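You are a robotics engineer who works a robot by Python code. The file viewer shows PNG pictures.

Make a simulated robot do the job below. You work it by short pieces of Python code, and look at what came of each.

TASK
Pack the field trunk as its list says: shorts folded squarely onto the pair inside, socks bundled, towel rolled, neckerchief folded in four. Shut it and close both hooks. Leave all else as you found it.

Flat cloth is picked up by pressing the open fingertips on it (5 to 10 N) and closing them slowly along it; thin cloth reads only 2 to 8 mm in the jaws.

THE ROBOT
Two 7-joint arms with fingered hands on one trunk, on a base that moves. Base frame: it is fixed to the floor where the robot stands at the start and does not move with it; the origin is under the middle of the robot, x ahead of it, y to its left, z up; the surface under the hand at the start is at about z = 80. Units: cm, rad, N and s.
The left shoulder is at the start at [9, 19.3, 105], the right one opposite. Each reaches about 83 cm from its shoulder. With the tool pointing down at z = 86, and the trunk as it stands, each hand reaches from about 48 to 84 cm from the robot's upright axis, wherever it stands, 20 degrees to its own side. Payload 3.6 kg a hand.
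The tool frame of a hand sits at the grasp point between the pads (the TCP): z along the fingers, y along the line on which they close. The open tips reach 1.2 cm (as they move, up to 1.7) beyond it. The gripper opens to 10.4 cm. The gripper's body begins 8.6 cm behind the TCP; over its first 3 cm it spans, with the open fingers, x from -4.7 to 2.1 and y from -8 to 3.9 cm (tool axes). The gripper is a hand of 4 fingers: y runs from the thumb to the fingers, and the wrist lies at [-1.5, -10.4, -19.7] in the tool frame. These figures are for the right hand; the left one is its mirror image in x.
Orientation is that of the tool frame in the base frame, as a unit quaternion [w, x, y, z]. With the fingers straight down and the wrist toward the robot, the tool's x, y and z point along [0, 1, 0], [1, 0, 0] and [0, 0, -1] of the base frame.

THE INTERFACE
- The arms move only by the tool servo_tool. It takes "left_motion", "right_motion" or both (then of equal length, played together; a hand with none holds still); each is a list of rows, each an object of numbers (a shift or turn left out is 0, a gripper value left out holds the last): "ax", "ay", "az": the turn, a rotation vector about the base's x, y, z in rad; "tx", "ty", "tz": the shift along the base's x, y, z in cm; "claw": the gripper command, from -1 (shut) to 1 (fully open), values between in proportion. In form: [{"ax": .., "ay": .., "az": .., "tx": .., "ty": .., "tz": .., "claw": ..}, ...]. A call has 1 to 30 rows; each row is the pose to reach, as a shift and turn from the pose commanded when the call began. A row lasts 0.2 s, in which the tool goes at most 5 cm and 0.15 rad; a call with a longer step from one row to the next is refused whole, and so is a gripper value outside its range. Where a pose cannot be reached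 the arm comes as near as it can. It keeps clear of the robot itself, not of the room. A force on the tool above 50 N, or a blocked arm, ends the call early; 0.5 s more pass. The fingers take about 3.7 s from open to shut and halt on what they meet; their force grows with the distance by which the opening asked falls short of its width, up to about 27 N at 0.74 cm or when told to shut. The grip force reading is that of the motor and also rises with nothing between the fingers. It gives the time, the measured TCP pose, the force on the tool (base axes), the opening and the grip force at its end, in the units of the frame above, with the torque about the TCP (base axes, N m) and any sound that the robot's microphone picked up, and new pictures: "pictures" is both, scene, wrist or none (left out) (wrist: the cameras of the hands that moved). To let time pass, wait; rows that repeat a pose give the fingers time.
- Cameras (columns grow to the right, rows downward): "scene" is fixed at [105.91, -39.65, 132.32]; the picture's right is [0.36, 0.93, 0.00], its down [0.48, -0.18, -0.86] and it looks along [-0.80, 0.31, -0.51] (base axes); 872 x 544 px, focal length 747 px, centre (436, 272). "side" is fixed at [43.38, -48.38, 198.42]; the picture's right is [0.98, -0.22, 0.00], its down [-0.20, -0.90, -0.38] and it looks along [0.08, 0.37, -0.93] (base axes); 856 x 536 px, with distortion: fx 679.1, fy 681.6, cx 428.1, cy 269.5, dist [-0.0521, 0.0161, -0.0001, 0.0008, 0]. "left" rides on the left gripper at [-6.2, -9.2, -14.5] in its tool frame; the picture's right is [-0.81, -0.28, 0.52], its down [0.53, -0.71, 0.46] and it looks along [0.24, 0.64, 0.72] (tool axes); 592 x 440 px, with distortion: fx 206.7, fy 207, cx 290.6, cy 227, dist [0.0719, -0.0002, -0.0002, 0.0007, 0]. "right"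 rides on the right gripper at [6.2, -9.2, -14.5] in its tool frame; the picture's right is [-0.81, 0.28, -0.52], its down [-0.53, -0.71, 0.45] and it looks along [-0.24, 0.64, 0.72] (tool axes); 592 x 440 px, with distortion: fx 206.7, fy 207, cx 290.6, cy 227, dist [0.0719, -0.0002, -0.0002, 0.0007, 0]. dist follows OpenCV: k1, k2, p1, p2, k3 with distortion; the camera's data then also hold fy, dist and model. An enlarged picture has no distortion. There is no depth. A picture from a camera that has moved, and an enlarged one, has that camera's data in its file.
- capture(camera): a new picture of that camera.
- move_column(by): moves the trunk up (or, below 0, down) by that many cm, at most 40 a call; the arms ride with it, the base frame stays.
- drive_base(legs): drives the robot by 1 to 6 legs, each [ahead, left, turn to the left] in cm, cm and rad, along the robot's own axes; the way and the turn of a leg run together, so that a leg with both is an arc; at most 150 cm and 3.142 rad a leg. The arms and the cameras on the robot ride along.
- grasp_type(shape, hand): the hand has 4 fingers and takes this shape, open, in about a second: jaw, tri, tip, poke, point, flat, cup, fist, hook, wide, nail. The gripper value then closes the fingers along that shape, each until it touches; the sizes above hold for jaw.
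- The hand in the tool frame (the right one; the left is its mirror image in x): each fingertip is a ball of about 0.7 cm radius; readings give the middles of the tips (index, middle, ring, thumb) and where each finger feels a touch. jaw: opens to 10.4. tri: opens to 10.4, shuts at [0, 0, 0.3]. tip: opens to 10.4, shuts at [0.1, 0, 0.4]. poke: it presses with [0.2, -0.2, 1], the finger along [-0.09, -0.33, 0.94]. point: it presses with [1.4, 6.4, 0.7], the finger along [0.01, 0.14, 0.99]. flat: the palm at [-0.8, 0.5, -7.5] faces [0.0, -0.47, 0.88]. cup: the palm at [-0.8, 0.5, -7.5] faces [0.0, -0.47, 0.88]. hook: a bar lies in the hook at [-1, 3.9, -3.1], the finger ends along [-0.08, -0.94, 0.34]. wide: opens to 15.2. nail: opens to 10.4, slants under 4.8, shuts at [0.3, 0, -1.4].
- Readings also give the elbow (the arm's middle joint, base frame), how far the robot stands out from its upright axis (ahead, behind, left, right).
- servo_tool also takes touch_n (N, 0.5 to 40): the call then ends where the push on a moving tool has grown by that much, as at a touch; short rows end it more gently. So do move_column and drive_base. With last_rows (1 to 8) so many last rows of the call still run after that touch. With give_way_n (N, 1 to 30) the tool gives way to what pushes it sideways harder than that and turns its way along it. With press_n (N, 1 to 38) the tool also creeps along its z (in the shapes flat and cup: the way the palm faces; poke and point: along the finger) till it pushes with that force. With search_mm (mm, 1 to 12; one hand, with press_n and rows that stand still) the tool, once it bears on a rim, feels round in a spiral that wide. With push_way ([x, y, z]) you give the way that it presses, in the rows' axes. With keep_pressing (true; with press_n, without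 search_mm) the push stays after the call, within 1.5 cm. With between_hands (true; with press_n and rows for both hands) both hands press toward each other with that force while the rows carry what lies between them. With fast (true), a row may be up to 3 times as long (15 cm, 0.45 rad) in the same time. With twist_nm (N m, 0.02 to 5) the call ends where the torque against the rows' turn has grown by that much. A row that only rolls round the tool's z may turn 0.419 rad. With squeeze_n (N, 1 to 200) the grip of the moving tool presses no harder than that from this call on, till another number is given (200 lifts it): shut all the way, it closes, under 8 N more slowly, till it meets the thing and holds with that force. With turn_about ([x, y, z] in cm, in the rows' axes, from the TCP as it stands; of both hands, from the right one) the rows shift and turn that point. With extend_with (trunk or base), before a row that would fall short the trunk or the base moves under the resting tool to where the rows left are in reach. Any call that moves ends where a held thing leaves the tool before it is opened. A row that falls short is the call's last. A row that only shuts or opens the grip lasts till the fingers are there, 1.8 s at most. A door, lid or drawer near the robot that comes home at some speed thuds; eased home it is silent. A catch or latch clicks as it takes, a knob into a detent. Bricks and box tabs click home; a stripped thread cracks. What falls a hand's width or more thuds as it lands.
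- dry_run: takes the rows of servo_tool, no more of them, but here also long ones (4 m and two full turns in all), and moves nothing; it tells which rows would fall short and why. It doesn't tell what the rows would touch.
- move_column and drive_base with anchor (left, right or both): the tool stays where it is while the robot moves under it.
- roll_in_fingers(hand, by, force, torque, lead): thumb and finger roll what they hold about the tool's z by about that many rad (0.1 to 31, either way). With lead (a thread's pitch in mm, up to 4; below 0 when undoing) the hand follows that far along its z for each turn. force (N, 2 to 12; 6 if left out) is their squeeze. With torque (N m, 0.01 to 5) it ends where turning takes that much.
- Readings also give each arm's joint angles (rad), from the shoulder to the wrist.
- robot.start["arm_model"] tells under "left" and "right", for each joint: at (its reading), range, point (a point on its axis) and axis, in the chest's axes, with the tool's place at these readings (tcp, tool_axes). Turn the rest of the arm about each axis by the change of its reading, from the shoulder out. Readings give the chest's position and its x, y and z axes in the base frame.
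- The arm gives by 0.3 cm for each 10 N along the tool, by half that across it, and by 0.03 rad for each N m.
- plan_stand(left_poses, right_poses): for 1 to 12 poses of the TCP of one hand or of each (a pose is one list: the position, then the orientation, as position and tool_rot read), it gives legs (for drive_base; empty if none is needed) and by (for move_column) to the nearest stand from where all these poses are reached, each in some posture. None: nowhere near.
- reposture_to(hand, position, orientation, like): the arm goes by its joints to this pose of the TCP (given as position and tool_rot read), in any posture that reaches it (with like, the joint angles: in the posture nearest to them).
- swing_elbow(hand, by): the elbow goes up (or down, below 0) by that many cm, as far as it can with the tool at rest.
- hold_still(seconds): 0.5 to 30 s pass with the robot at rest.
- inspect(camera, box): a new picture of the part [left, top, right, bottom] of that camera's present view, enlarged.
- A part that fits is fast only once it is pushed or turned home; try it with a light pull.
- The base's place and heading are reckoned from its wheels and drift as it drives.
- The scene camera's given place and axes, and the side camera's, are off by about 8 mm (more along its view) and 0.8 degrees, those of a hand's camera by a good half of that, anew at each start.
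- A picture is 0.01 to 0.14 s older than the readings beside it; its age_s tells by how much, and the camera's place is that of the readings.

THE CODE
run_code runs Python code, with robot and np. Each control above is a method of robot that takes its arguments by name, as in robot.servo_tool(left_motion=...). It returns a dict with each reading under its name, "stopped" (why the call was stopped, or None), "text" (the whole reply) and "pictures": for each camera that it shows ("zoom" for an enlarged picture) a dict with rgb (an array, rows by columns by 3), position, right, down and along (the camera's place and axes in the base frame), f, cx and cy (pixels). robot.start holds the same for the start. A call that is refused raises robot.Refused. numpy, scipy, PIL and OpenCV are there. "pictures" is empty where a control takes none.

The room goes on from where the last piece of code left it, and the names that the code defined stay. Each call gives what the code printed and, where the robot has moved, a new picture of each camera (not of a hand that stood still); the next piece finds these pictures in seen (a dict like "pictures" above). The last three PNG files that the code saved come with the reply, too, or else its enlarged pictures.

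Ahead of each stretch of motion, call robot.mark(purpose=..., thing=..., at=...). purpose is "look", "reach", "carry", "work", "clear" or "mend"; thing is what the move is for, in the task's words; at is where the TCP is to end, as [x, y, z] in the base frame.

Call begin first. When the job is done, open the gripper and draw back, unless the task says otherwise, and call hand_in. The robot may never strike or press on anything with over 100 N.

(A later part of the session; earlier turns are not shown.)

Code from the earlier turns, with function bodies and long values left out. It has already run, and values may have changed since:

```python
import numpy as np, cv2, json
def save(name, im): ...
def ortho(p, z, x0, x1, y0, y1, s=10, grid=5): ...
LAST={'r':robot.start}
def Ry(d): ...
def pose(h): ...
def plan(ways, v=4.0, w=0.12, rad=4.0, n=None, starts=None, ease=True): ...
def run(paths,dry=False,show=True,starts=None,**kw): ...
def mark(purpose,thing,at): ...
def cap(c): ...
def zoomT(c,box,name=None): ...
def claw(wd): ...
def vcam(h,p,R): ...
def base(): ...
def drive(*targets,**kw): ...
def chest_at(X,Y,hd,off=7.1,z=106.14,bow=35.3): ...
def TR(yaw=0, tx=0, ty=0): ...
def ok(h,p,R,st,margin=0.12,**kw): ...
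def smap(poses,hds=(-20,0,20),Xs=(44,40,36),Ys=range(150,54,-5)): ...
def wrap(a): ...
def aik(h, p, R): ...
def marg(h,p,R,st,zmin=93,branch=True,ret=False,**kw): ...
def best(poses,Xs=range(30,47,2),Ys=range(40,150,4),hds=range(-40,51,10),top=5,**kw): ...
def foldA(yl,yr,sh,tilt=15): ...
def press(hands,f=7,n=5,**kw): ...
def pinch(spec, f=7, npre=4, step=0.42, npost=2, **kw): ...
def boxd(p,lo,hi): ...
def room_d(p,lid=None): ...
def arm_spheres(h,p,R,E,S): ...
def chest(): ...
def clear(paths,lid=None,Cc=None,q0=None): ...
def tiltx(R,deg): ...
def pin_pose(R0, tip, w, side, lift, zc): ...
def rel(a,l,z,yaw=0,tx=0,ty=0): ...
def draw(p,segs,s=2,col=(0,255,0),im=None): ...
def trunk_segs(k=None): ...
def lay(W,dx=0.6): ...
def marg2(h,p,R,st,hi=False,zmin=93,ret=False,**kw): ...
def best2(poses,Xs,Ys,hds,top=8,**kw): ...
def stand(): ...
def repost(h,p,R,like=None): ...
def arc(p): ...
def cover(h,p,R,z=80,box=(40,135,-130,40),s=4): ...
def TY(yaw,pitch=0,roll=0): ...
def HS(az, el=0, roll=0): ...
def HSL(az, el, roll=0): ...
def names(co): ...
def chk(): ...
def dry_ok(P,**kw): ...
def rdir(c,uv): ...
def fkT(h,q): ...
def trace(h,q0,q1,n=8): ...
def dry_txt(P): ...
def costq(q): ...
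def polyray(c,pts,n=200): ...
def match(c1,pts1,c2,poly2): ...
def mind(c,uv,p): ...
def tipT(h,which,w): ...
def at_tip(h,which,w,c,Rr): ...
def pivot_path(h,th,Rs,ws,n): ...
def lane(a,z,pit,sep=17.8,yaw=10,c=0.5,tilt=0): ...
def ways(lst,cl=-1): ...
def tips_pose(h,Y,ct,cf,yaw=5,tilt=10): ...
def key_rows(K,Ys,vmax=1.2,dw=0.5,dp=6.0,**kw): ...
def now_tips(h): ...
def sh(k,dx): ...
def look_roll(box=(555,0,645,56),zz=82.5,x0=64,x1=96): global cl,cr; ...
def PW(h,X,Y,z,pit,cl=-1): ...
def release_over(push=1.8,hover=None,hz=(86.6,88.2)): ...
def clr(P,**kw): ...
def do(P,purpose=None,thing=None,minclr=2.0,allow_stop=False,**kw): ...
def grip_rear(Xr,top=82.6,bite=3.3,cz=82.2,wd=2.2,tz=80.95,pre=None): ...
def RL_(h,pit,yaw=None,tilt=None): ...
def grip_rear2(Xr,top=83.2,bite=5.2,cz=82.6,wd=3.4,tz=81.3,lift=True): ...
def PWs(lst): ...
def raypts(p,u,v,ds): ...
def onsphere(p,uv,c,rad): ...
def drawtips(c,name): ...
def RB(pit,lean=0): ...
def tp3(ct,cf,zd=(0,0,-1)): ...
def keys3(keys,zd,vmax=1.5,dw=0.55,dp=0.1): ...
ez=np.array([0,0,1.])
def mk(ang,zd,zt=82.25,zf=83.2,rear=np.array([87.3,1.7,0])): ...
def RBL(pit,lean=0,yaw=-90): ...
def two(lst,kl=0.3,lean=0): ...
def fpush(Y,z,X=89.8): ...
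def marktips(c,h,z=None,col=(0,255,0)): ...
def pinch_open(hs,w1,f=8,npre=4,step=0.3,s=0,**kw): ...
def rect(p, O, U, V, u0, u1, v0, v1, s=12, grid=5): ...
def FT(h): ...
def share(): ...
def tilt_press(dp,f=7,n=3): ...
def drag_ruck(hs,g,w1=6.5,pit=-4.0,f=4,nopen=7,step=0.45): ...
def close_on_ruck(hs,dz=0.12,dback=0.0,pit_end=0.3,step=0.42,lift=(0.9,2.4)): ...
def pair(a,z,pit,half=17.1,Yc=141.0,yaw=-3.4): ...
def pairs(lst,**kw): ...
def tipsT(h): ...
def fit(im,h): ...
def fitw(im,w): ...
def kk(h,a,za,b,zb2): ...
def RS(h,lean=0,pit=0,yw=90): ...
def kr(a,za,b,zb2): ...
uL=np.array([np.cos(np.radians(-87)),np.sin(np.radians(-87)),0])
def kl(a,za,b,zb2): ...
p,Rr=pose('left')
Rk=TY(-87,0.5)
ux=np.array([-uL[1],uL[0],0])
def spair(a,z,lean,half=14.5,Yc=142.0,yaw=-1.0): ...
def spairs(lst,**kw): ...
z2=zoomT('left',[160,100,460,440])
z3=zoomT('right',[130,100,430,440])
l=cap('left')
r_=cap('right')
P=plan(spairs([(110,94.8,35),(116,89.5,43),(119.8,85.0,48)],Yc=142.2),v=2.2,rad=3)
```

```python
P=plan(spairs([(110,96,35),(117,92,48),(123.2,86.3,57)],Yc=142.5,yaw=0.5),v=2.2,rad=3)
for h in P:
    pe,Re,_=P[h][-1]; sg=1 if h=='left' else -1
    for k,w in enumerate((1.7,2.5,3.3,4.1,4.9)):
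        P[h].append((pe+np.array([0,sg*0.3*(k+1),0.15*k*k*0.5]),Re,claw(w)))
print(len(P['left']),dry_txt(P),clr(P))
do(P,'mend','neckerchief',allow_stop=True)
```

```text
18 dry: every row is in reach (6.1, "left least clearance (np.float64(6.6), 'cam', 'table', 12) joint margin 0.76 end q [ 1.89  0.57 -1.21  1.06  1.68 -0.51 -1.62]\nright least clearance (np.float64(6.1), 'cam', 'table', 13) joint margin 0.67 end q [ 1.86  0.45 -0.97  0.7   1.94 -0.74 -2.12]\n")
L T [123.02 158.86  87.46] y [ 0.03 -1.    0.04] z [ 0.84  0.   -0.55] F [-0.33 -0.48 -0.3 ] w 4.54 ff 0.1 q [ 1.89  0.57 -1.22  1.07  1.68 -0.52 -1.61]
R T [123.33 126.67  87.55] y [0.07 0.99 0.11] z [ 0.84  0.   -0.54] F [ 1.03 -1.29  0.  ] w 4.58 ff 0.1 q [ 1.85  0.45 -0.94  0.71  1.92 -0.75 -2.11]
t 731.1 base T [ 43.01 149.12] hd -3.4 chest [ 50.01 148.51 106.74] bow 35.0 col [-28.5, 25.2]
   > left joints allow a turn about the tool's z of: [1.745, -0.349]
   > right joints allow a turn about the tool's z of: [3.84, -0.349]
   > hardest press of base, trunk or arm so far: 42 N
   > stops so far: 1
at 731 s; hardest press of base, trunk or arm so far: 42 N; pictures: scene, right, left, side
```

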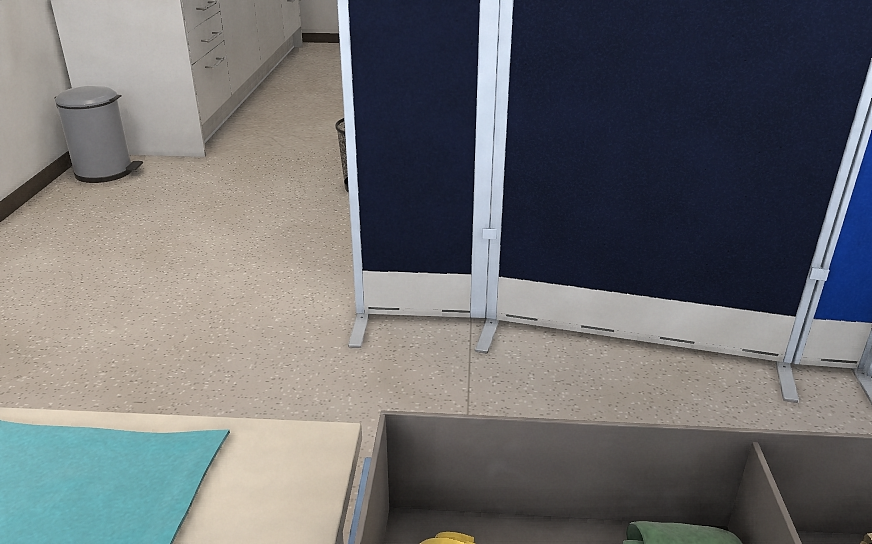

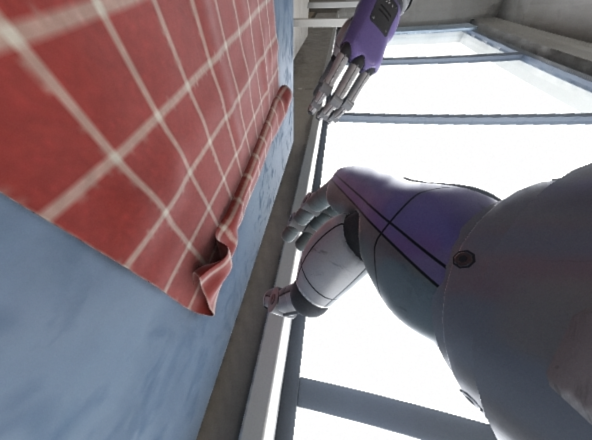

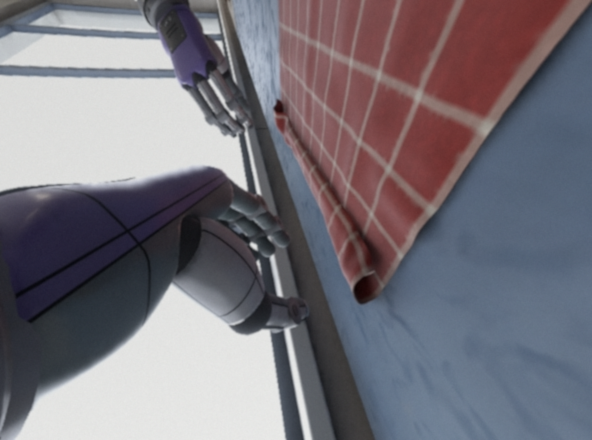

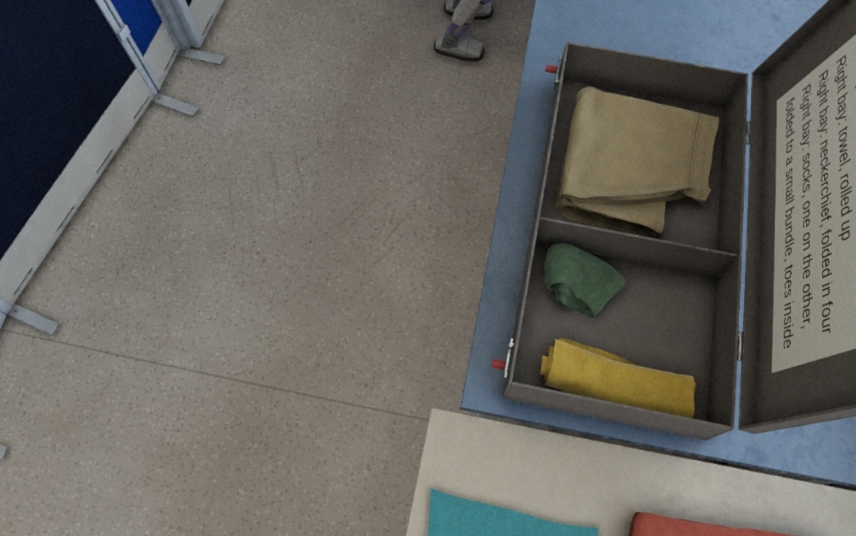

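```python
W={'left':[([117,160,90.5],Ry(-32)@TY(-55,0),claw(6.5)),([111,160,88],TY(-8,0),claw(6.5)),([110.2,159.9,84.5],TY(1,-4),claw(6.5))],
   'right':[([117,125.5,90.5],Ry(-32)@TY(52,0),claw(6.5)),([111.4,125.4,88],TY(9,0),claw(6.5)),([110.7,125.4,84.5],TY(1,-4),claw(6.5))]}
P=plan(W,v=3,w=0.135,rad=3); print(len(P['left']))
do(P,'reach','neckerchief')
l=cap('left'); r_=cap('right')
for c,h in ((l,'left'),(r_,'right')): c['rgb']=marktips(c,h,80.3)
save('b.png',np.hstack([ortho(l,80.3,94,130,138,168,s=22,grid=2),ortho(r_,80.3,94,130,117,147,s=22,grid=2)]))
```

```text
16
L T [110.19 159.88  84.57] y [ 1.    0.02 -0.07] z [-0.07  0.   -1.  ] F [ 0.04 -0.09 -1.2 ] w 6.31 ff 0.1 q [ 2.05  0.61 -1.38  1.45  0.99 -1.32  0.94]
R T [110.66 125.45  84.44] y [ 1.    0.02 -0.07] z [-0.07  0.   -1.  ] F [-0.45 -1.19 -0.2 ] w 6.29 ff 0.1 q [ 2.17  0.67 -1.58  1.29  1.24 -1.07  0.64]
t 734.7 base T [ 43.01 149.12] hd -3.4 chest [ 50.02 148.52 106.66] bow 35.1 col [-28.5, 25.2]
   > left joints allow a turn about the tool's z of: [1.396, -1.396]
   > right joints allow a turn about the tool's z of: [1.571, -1.047]
   > hardest press of base, trunk or arm so far: 42 N
   > stops so far: 1
at 735 s; hardest press of base, trunk or arm so far: 42 N; pictures: scene, right, left, side, b.png
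```

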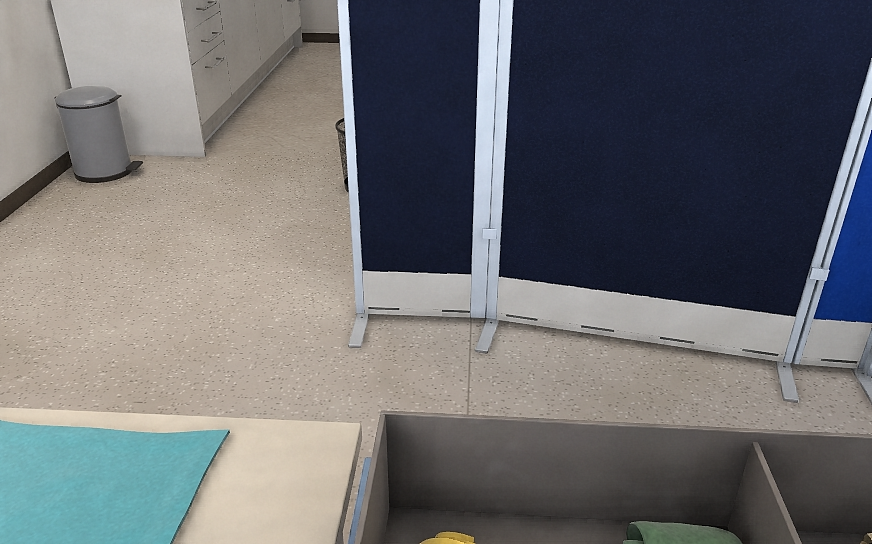

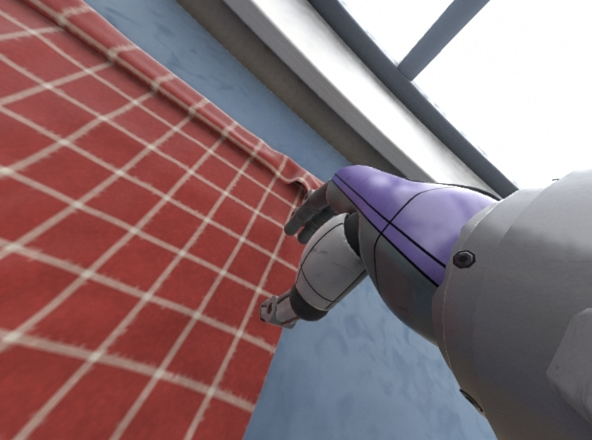

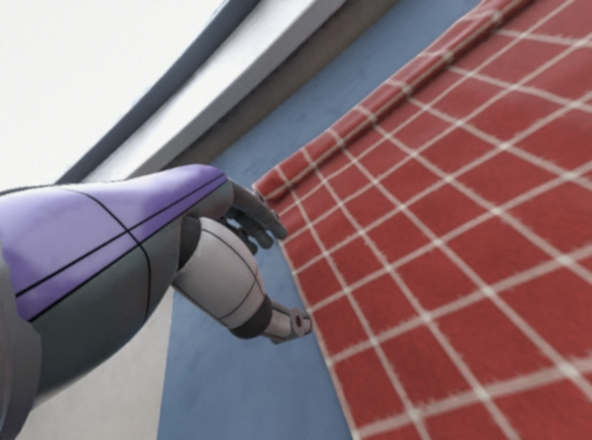

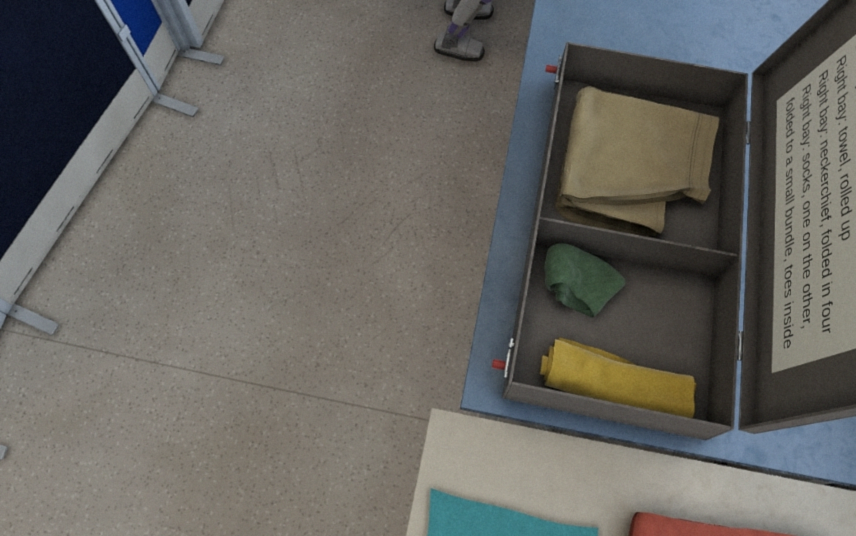

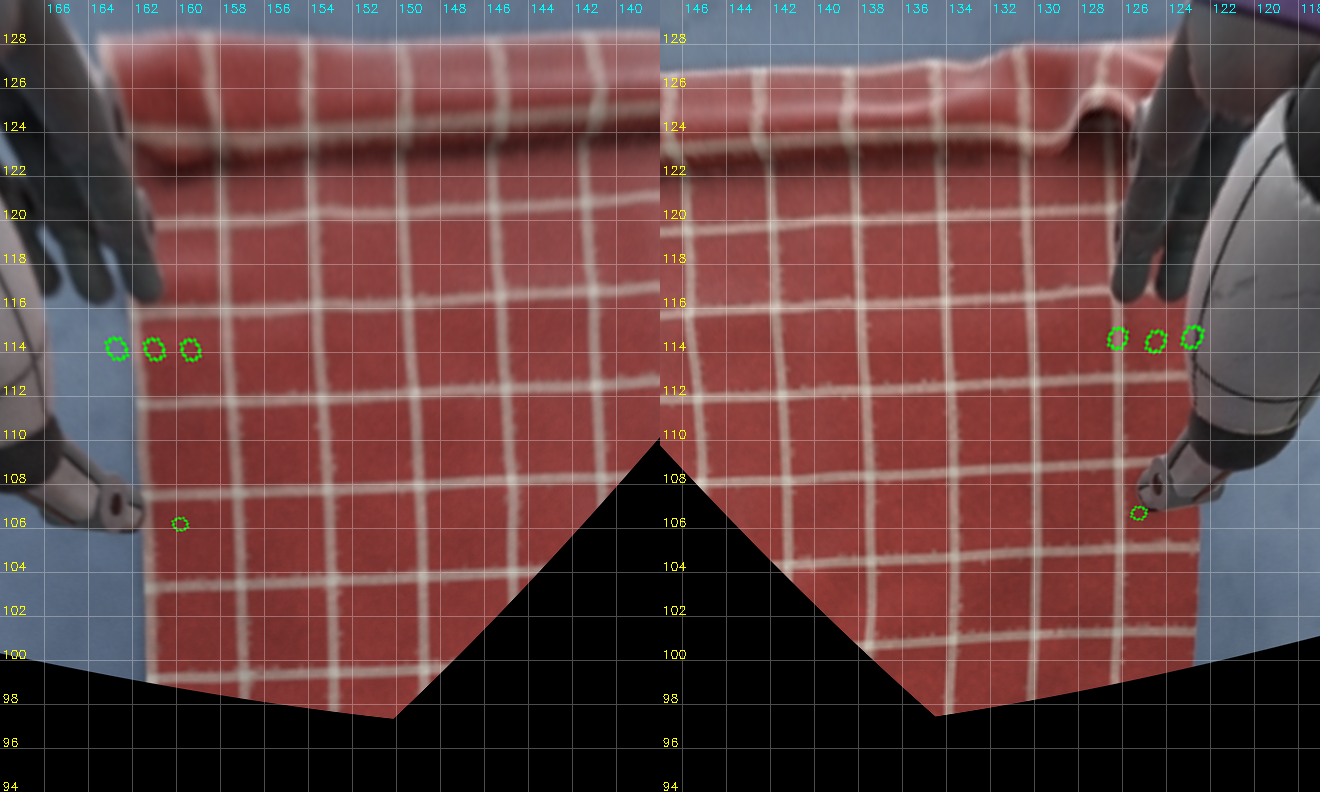

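```python
Rk=TY(3.2,-4)
pl=at_tip('left','mid',6.5,[114.5,159.4,80.95],Rk); pr=at_tip('right','mid',6.5,[116.4,125.0,80.95],Rk)
P=plan({'left':[(pl+ez*0.8,Rk,claw(6.5)),(pl,Rk,claw(6.5))],'right':[(pr+ez*0.8,Rk,claw(6.5)),(pr,Rk,claw(6.5))]},v=1.2)
do(P,'reach','neckerchief'); F0={h:FT(h) for h in ('left','right')}
P=drag_ruck(('left','right'),{'left':3.2,'right':3.2},nopen=4)
do(P,'work','neckerchief',press_n=4,allow_stop=True); share()
z1=zoomT('left',[200,150,420,370]); z2=zoomT('right',[160,150,380,370])
save('a.png',np.hstack([fit(z1['rgb'],680),fit(z2['rgb'],680)]))
```

```text
L T [110.59 158.94  81.55] y [ 1.    0.05 -0.07] z [-0.07 -0.   -1.  ] F [ 0.22 -0.01 -0.8 ] w 6.31 ff 0.1 q [ 2.    0.57 -1.39  1.41  0.93 -1.29  0.99]
R T [112.51 125.03  81.61] y [ 1.    0.06 -0.07] z [-0.07 -0.01 -1.  ] F [-0.37 -1.37  0.  ] w 6.29 ff 0.0 q [ 2.12  0.61 -1.57  1.15  1.26 -1.    0.52]
t 736.2 base T [ 43.01 149.12] hd -3.4 chest [ 50.01 148.52 106.67] bow 35.1 col [-28.5, 25.2]
   > left joints allow a turn about the tool's z of: [1.396, -1.396]
   > right joints allow a turn about the tool's z of: [1.396, -0.873]
   > hardest press of base, trunk or arm so far: 42 N
   > stops so far: 1
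L T [107.5  158.7   81.51] y [ 1.    0.06 -0.06] z [-0.06 -0.01 -1.  ] F [ 1.11 -0.27  2.8 ] w 6.41 ff 0.1 q [ 1.97  0.64 -1.38  1.59  0.89 -1.34  1.1 ]
R T [109.32 124.9   81.4 ] y [ 1.    0.06 -0.06] z [-0.06 -0.01 -1.  ] F [ 0.11 -0.72  3.3 ] w 6.36 ff 0.1 q [ 2.11  0.72 -1.57  1.36  1.19 -1.02  0.64]
t 738.9 base T [ 43.01 149.12] hd -3.4 chest [ 49.97 148.52 106.67] bow 35.0 col [-28.5, 25.2]
   > left joints allow a turn about the tool's z of: [1.745, -1.745]
   > right joints allow a turn about the tool's z of: [1.571, -1.047]
   > hardest press of base, trunk or arm so far: 42 N
   > stops so far: 1
left F [ 0.9 -0.3  3.6] centre of pressure in tool x,y (cm) [1.77 4.61] [[-0.61, 3.92, 0.4], [1.14, 3.94, 0.43], [2.75, 3.98, 0.14], [0.04, -4.09, 0.29]]
right F [0.5 0.7 3.3] centre of pressure in tool x,y (cm) [-1.93  5.89] [[0.66, 3.86, 0.44], [-1.1, 3.88, 0.41], [-2.72, 3.99, -0.02], [-0.08, -3.96, 0.26]]
at 739 s; hardest press of base, trunk or arm so far: 42 N; pictures: scene, right, left, side, a.png
```

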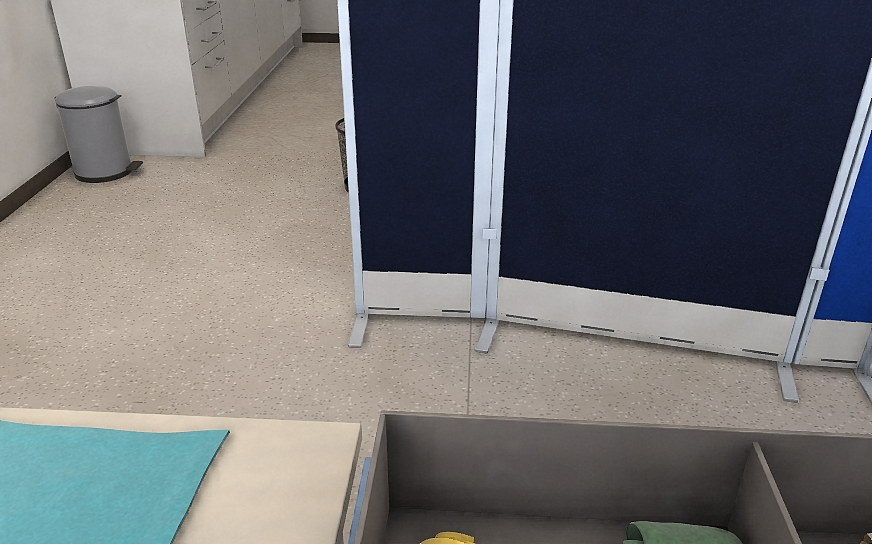

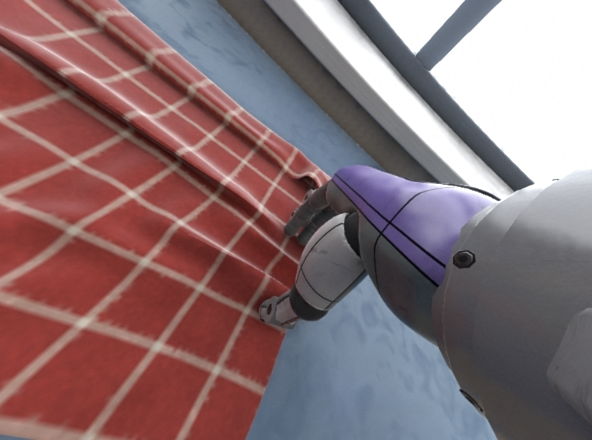

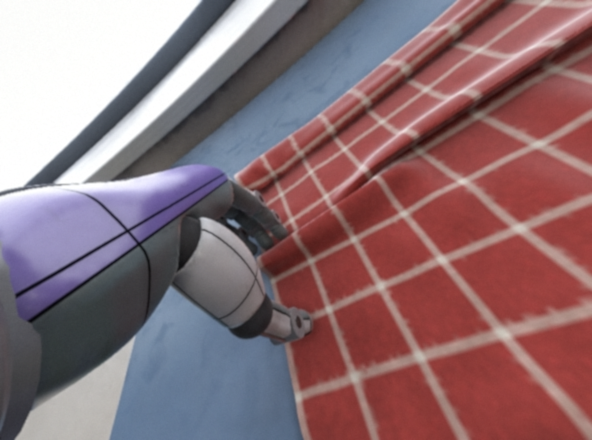

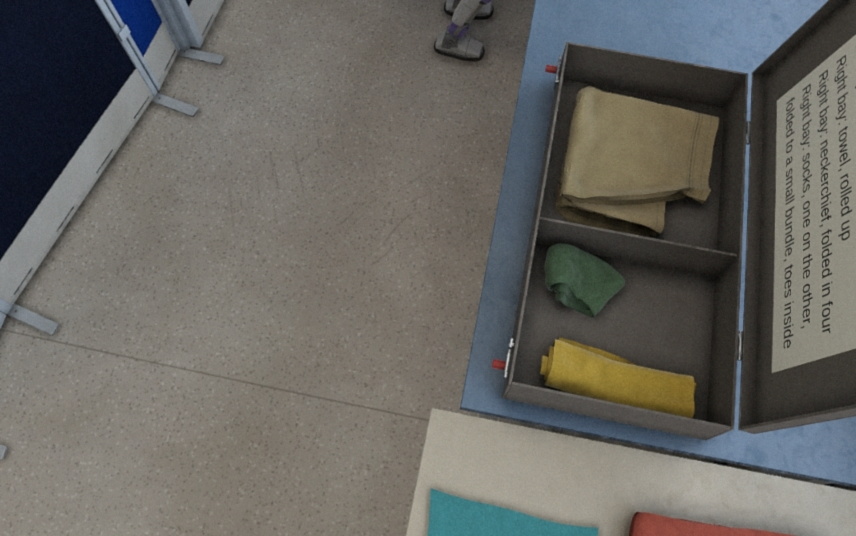

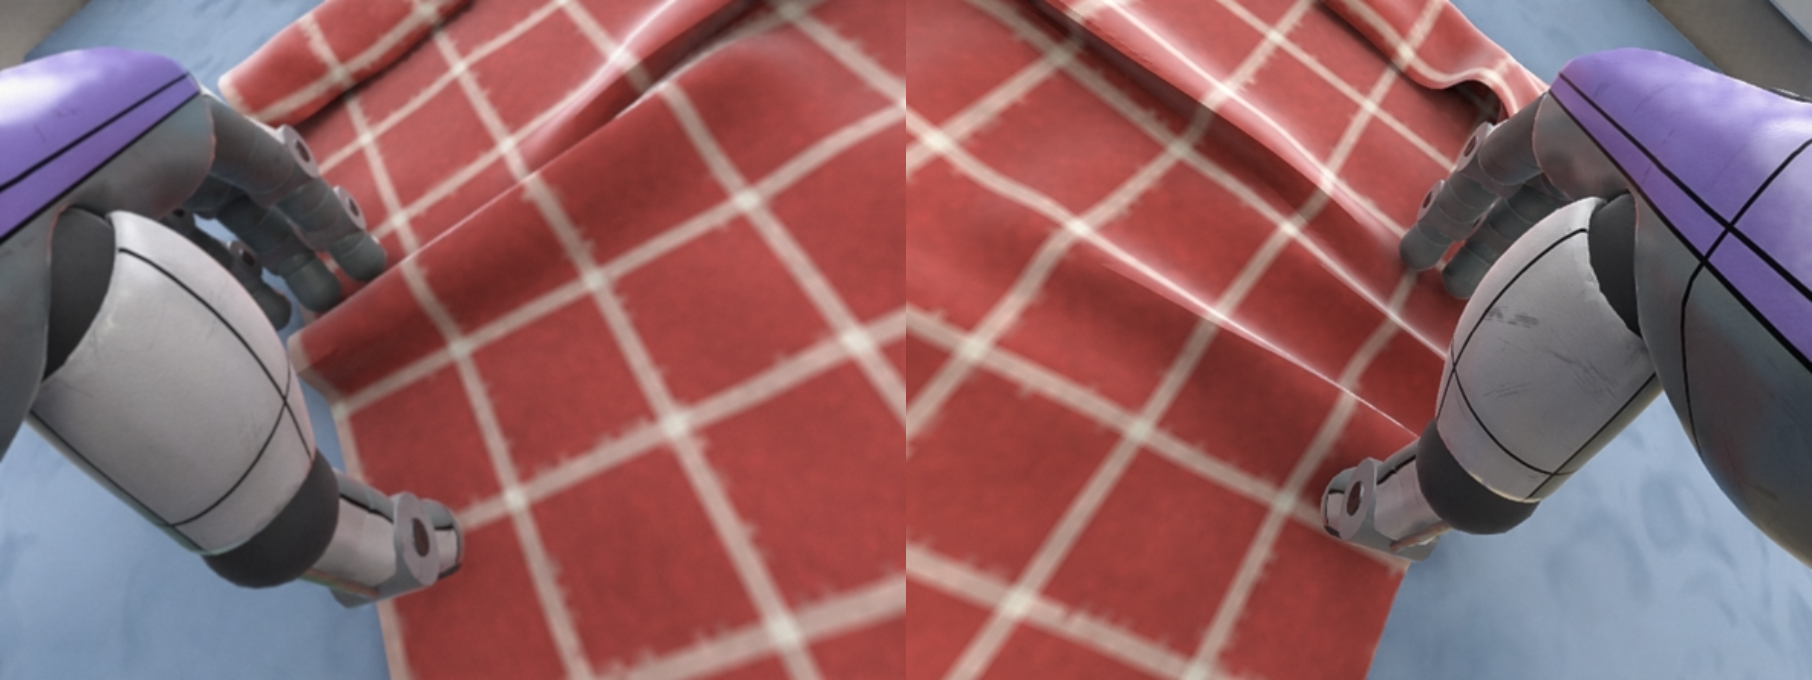

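```python
l=cap('left'); r_=cap('right')
for c,h in ((l,'left'),(r_,'right')): c['rgb']=marktips(c,h)
save('b.png',np.hstack([ortho(l,80.3,94,126,138,168,s=26,grid=2),ortho(r_,80.3,94,126,117,147,s=26,grid=2)]))
z1=zoomT('left',[250,215,350,315]); z2=zoomT('right',[225,215,325,315])
save('a.png',np.hstack([fit(z1['rgb'],680),fit(z2['rgb'],680)]))
```

```text
at 739 s; hardest press of base, trunk or arm so far: 42 N; pictures: b.png, a.png
```

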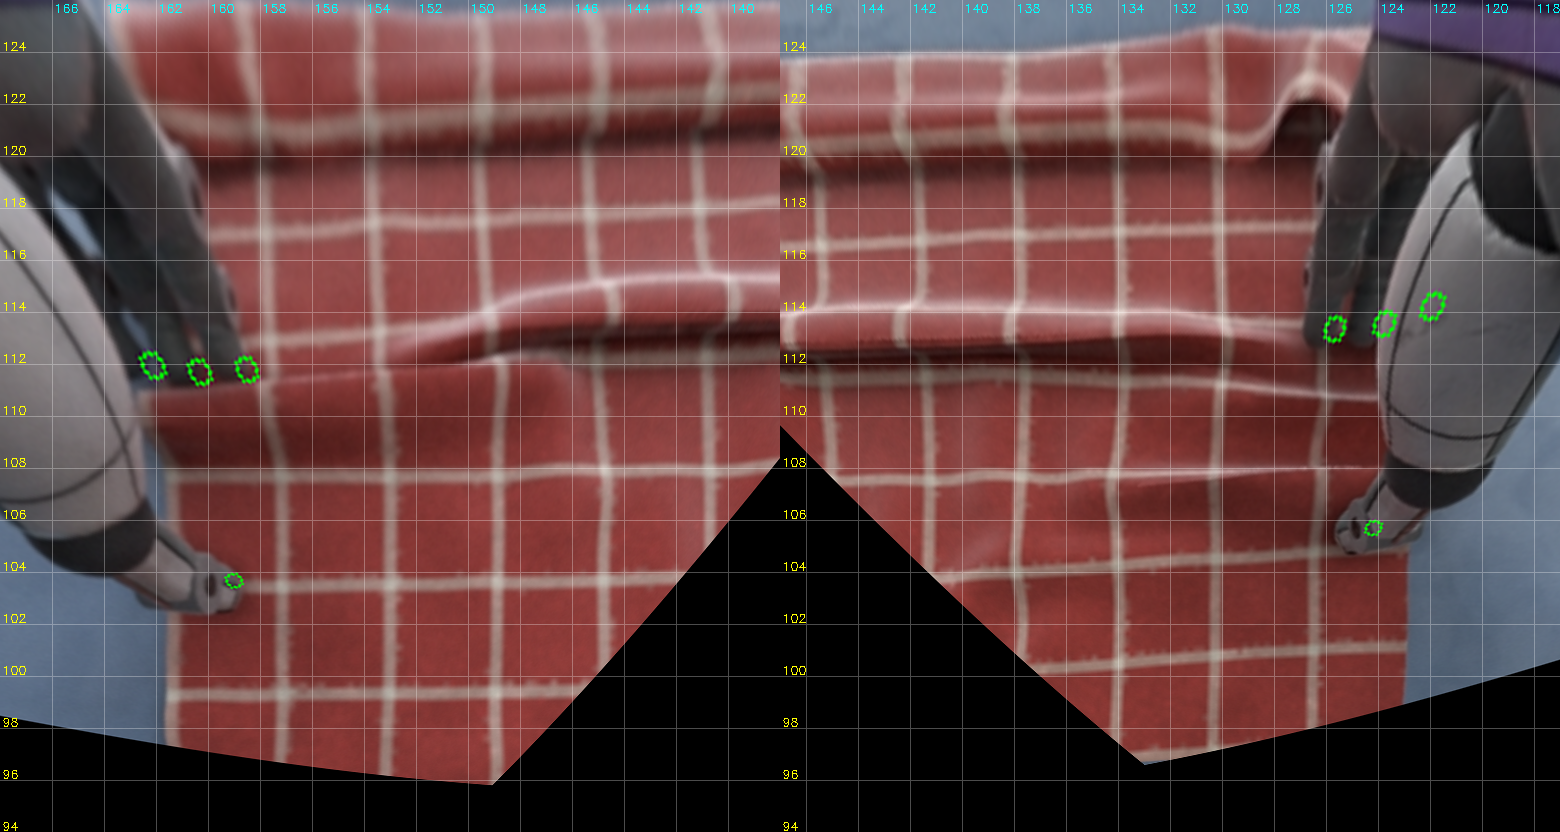

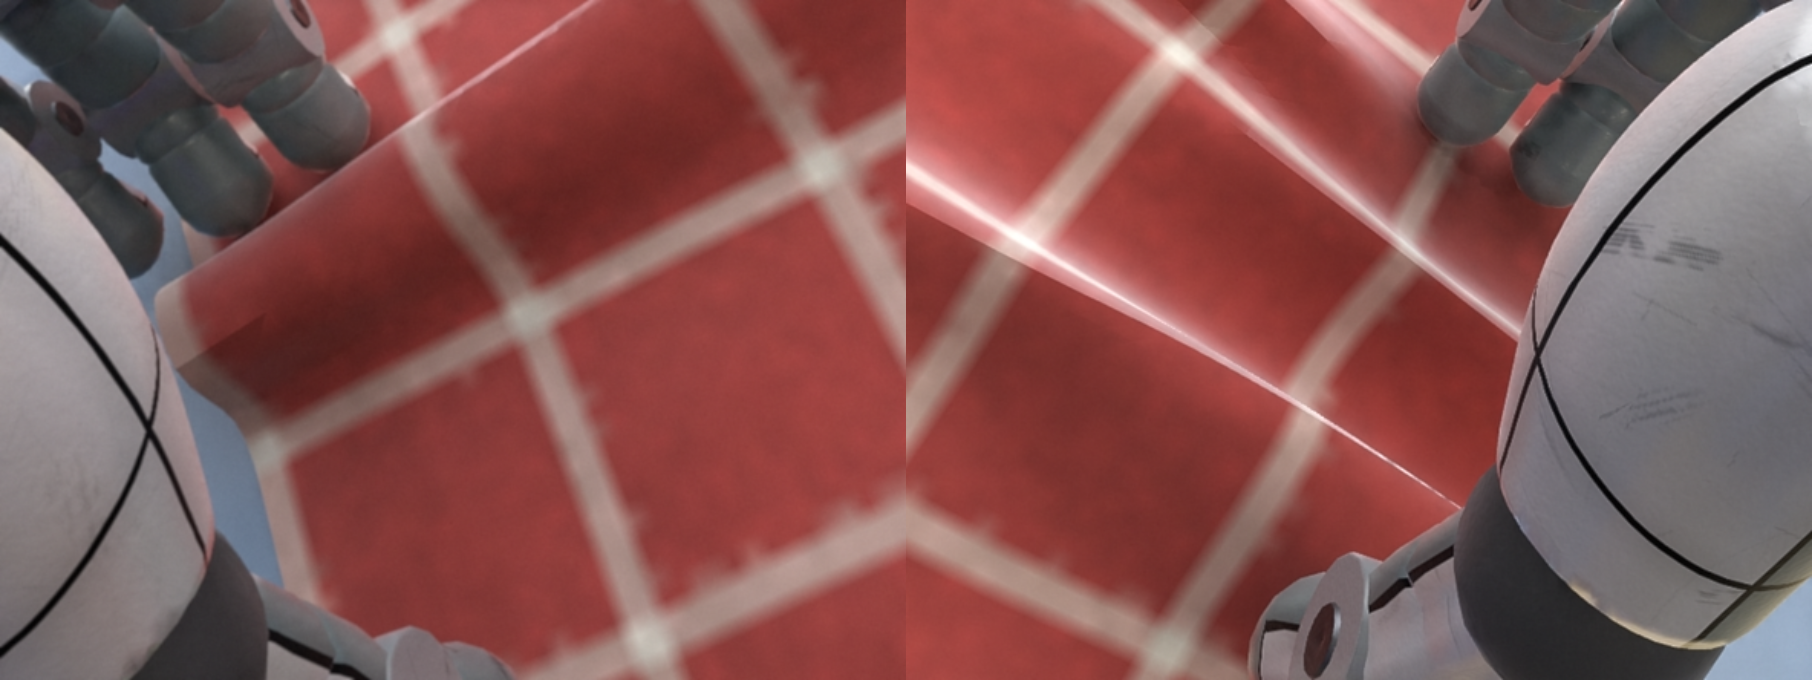

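```python
u3=np.array([np.cos(np.radians(3.2)),np.sin(np.radians(3.2)),0])
def keyrows(h,ks,ns):
    ct0,cf0=tipsT(h); c0=pose(h)[0].copy(); c0[2]=0
    def pt(X,z): return c0+u3*(X-c0[0])/u3[0]+ez*z
    K=[(pt(ct0[0],ct0[2]),pt(cf0[0],cf0[2]))]+[(pt(a,b),pt(c,d)) for a,b,c,d in ks]
    out=[]
    for k,n in enumerate(ns):
        for s_ in np.linspace(0,1,n+1)[1:]:
            out.append(tp3((1-s_)*K[k][0]+s_*K[k+1][0],(1-s_)*K[k][1]+s_*K[k+1][1])[:3])
    return out
print(tipsT('left'),tipsT('right'))
P={'right':keyrows('right',[(106.0,82.7,113.15,80.85),(108.0,82.5,113.1,80.85),(108.45,80.95,112.9,80.8),(108.8,80.8,112.3,80.8)],(2,4,4,2)),
   'left':keyrows('left',[(104.4,81.7,111.35,80.88),(106.6,81.6,111.35,80.88),(107.5,80.95,111.35,80.88),(107.9,80.85,111.35,80.88)],(2,4,4,2))}
do(P,'work','neckerchief',squeeze_n=10,allow_stop=True); share()
z1=zoomT('left',[245,205,355,315]); z2=zoomT('right',[220,205,330,315])
save('a.png',np.hstack([fit(z1['rgb'],680),fit(z2['rgb'],680)]))
```

```text
(array([103.4 , 158.51,  81.45]), array([111.38, 159.18,  80.87])) (array([105.36, 124.6 ,  81.39]), array([113.16, 124.9 ,  80.73]))
STOPPED: stopped in row 4 (right hand): the held thing left the tool; the commanded pose is now the measured one
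L T [108.37 158.76  81.63] y [ 0.99  0.05 -0.13] z [-0.13 -0.   -0.99] F [ 0.23  0.21 -1.1 ] w 3.7 ff 9.7 q [ 1.99  0.59 -1.37  1.47  0.97 -1.36  1.  ]
R T [109.99 124.92  82.04] y [ 0.96  0.05 -0.27] z [-0.27 -0.01 -0.96] F [-0.99 -1.44  1.9 ] w 4.85 ff 0.0 q [ 2.14  0.54 -1.54  1.02  1.4  -1.21  0.39]
t 740.7 base T [ 43.01 149.12] hd -3.4 chest [ 50.   148.52 106.66] bow 35.0 col [-28.4, 25.2]
   > left joints allow a turn about the tool's z of: [1.571, -1.396]
   > right joints allow a turn about the tool's z of: [1.222, -0.698]
   > hardest press of base, trunk or arm so far: 42 N
   > stops so far: 1
   > stopped in row 4 (right hand): the held thing left the tool; the commanded pose is now the measured one
left F [ 0.   0.2 -0.3] centre of pressure in tool x,y (cm) [14.06  1.35] [[-0.6, 2.14, 0.28], [1.07, 2.59, 0.29], [2.75, 2.42, -0.04], [-0.06, -1.67, -0.01]]
right F [-0.6 -0.1  1.9] centre of pressure in tool x,y (cm) [2.34 4.51] [[0.61, 3.1, 0.36], [-0.98, 3.3, 0.42], [-2.64, 3.21, -0.01], [0.07, -3.15, 0.25]]
at 741 s; hardest press of base, trunk or arm so far: 42 N; pictures: scene, right, left, side, a.png
```

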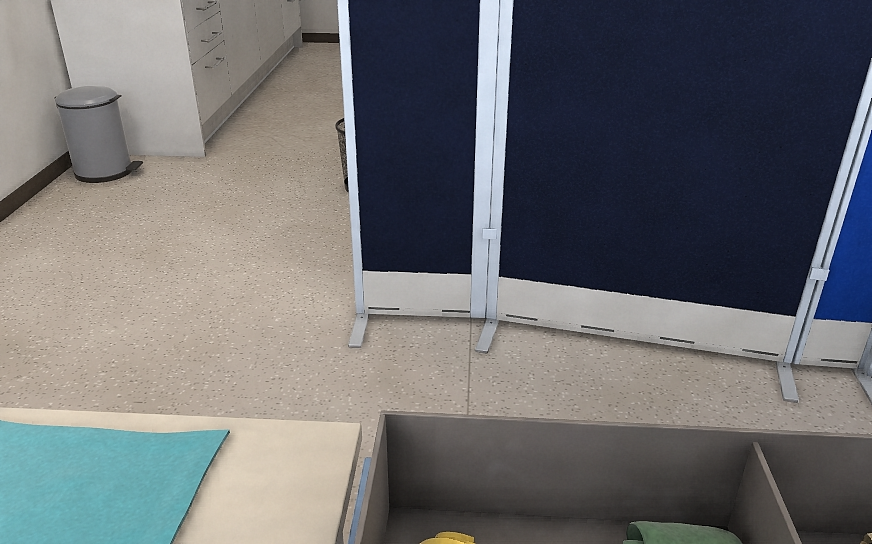

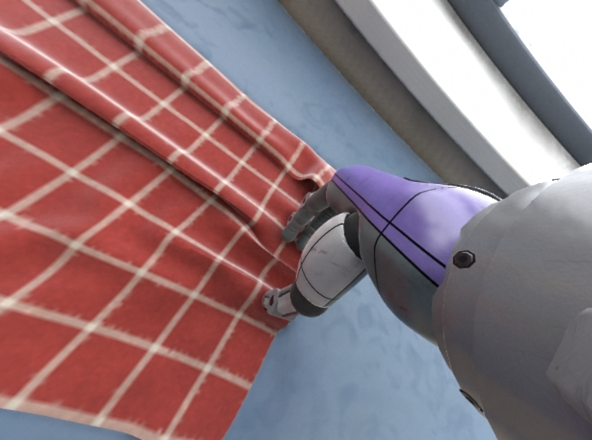

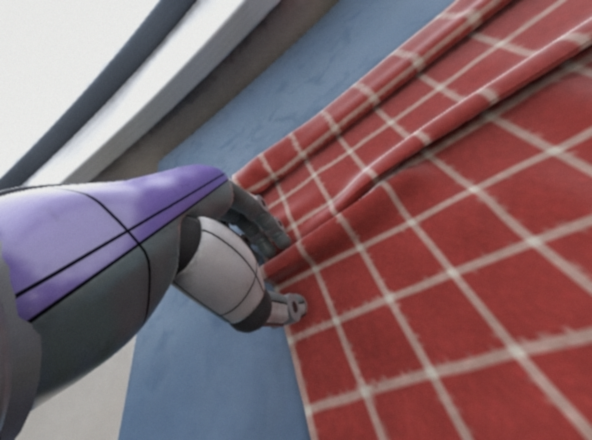

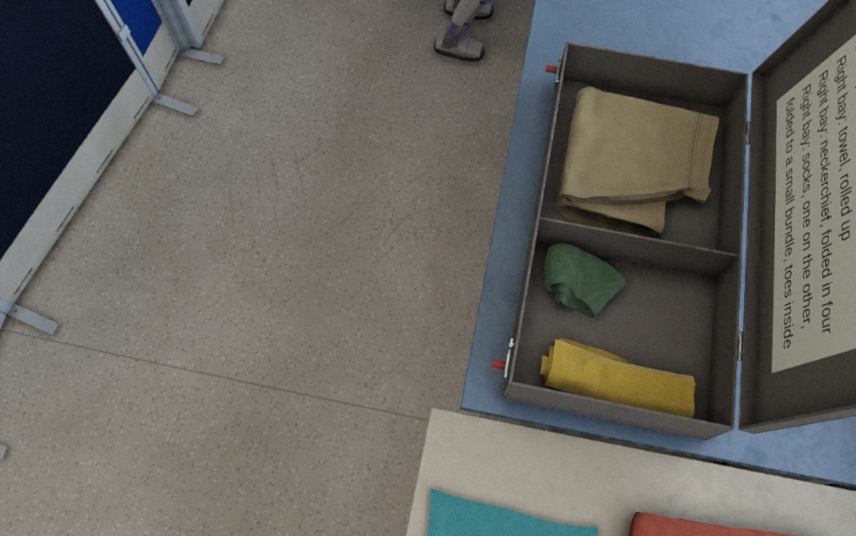

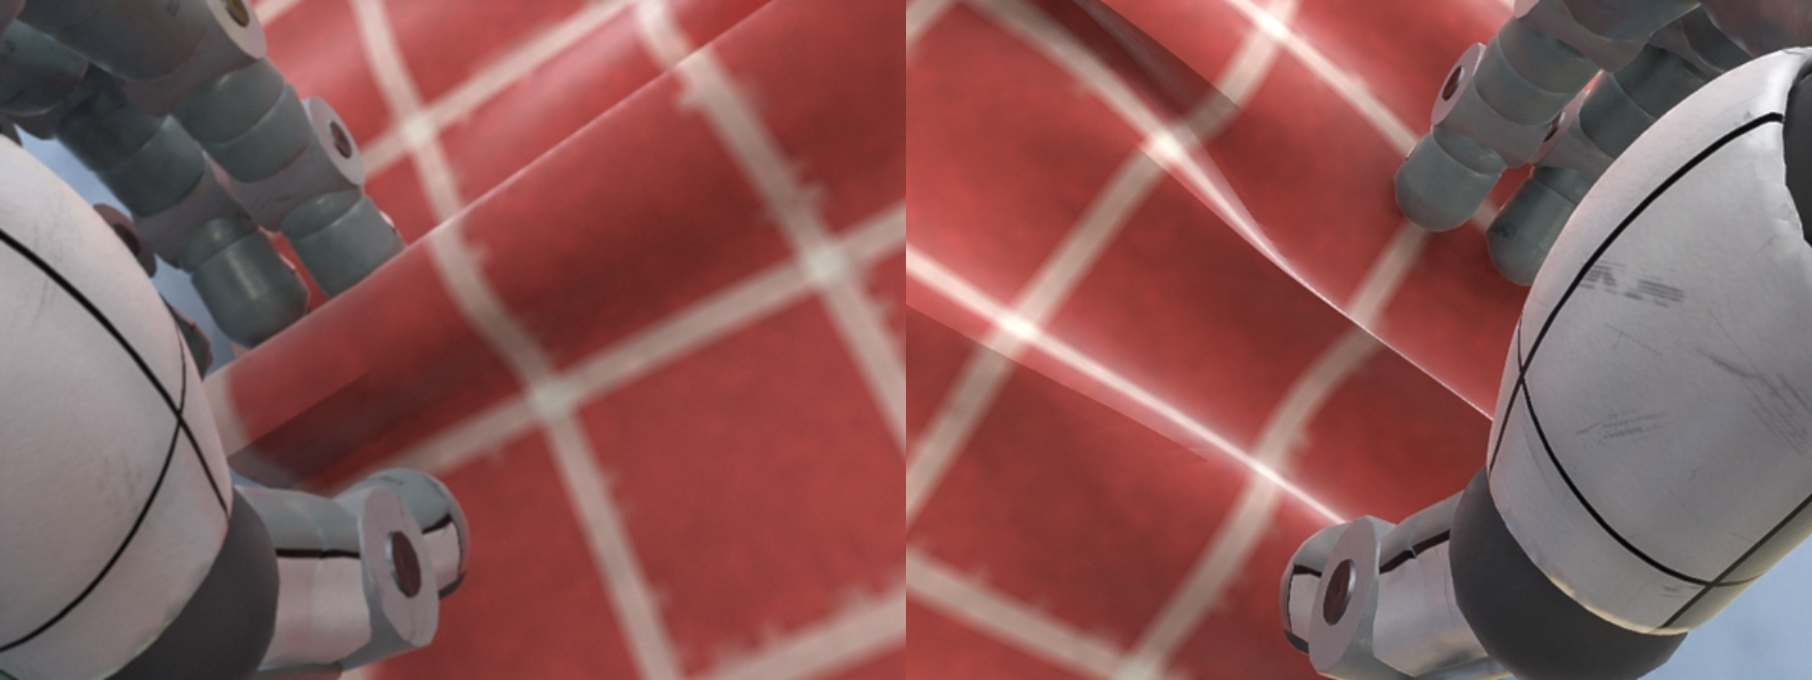

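```python
print(tipsT('left'),tipsT('right'))
P={'right':keyrows('right',[(108.0,82.5,112.9,80.98),(108.4,81.0,112.6,80.95),(108.7,80.85,112.1,80.92)],(3,4,2)),
   'left':keyrows('left',[(106.8,81.5,111.3,81.1),(107.5,81.0,111.3,81.05),(107.9,80.92,111.3,81.0)],(3,4,2))}
do(P,'work','neckerchief',squeeze_n=10,allow_stop=True); share()
z1=zoomT('left',[245,205,355,315]); z2=zoomT('right',[220,205,330,315])
save('a.png',np.hstack([fit(z1['rgb'],680),fit(z2['rgb'],680)]))
```

```text
(array([106.72, 158.61,  81.85]), array([110.66, 159.12,  81.05])) (array([106.89, 124.82,  82.66]), array([112.97, 124.91,  80.79]))
L T [109.64 158.81  81.23] y [1.   0.05 0.02] z [ 0.02  0.   -1.  ] F [ 0.04 -0.09 -0.9 ] w 1.87 ff 7.8 q [ 1.95  0.62 -1.38  1.55  0.8  -1.29  1.1 ]
R T [110.47 124.9   81.08] y [1.   0.05 0.02] z [ 0.02  0.   -1.  ] F [-0.55 -1.46  0.1 ] w 2.16 ff 9.8 q [ 2.07  0.73 -1.55  1.39  1.09 -0.95  0.69]
t 743.5 base T [ 43.01 149.12] hd -3.4 chest [ 50.02 148.52 106.66] bow 35.1 col [-28.4, 25.2]
   > left joints allow a turn about the tool's z of: [1.745, -1.571]
   > right joints allow a turn about the tool's z of: [1.745, -1.222]
   > hardest press of base, trunk or arm so far: 42 N
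   > stops so far: 1
left F [-0.2 -0.1 -0.1] centre of pressure in tool x,y (cm) [ 11.75 -26.84] [[-0.58, 1.12, 0.21], [1.06, 1.63, 0.22], [2.73, 1.31, 0.11], [-0.15, -0.83, 0.0]]
right F [-0.2 -0.1  0.1] centre of pressure in tool x,y (cm) [ 7.4  17.85] [[0.68, 1.17, 0.33], [-1.09, 1.64, 0.35], [-2.71, 1.29, 0.09], [0.11, -1.21, 0.15]]
at 745 s; hardest press of base, trunk or arm so far: 42 N; pictures: scene, right, left, side, a.png
```

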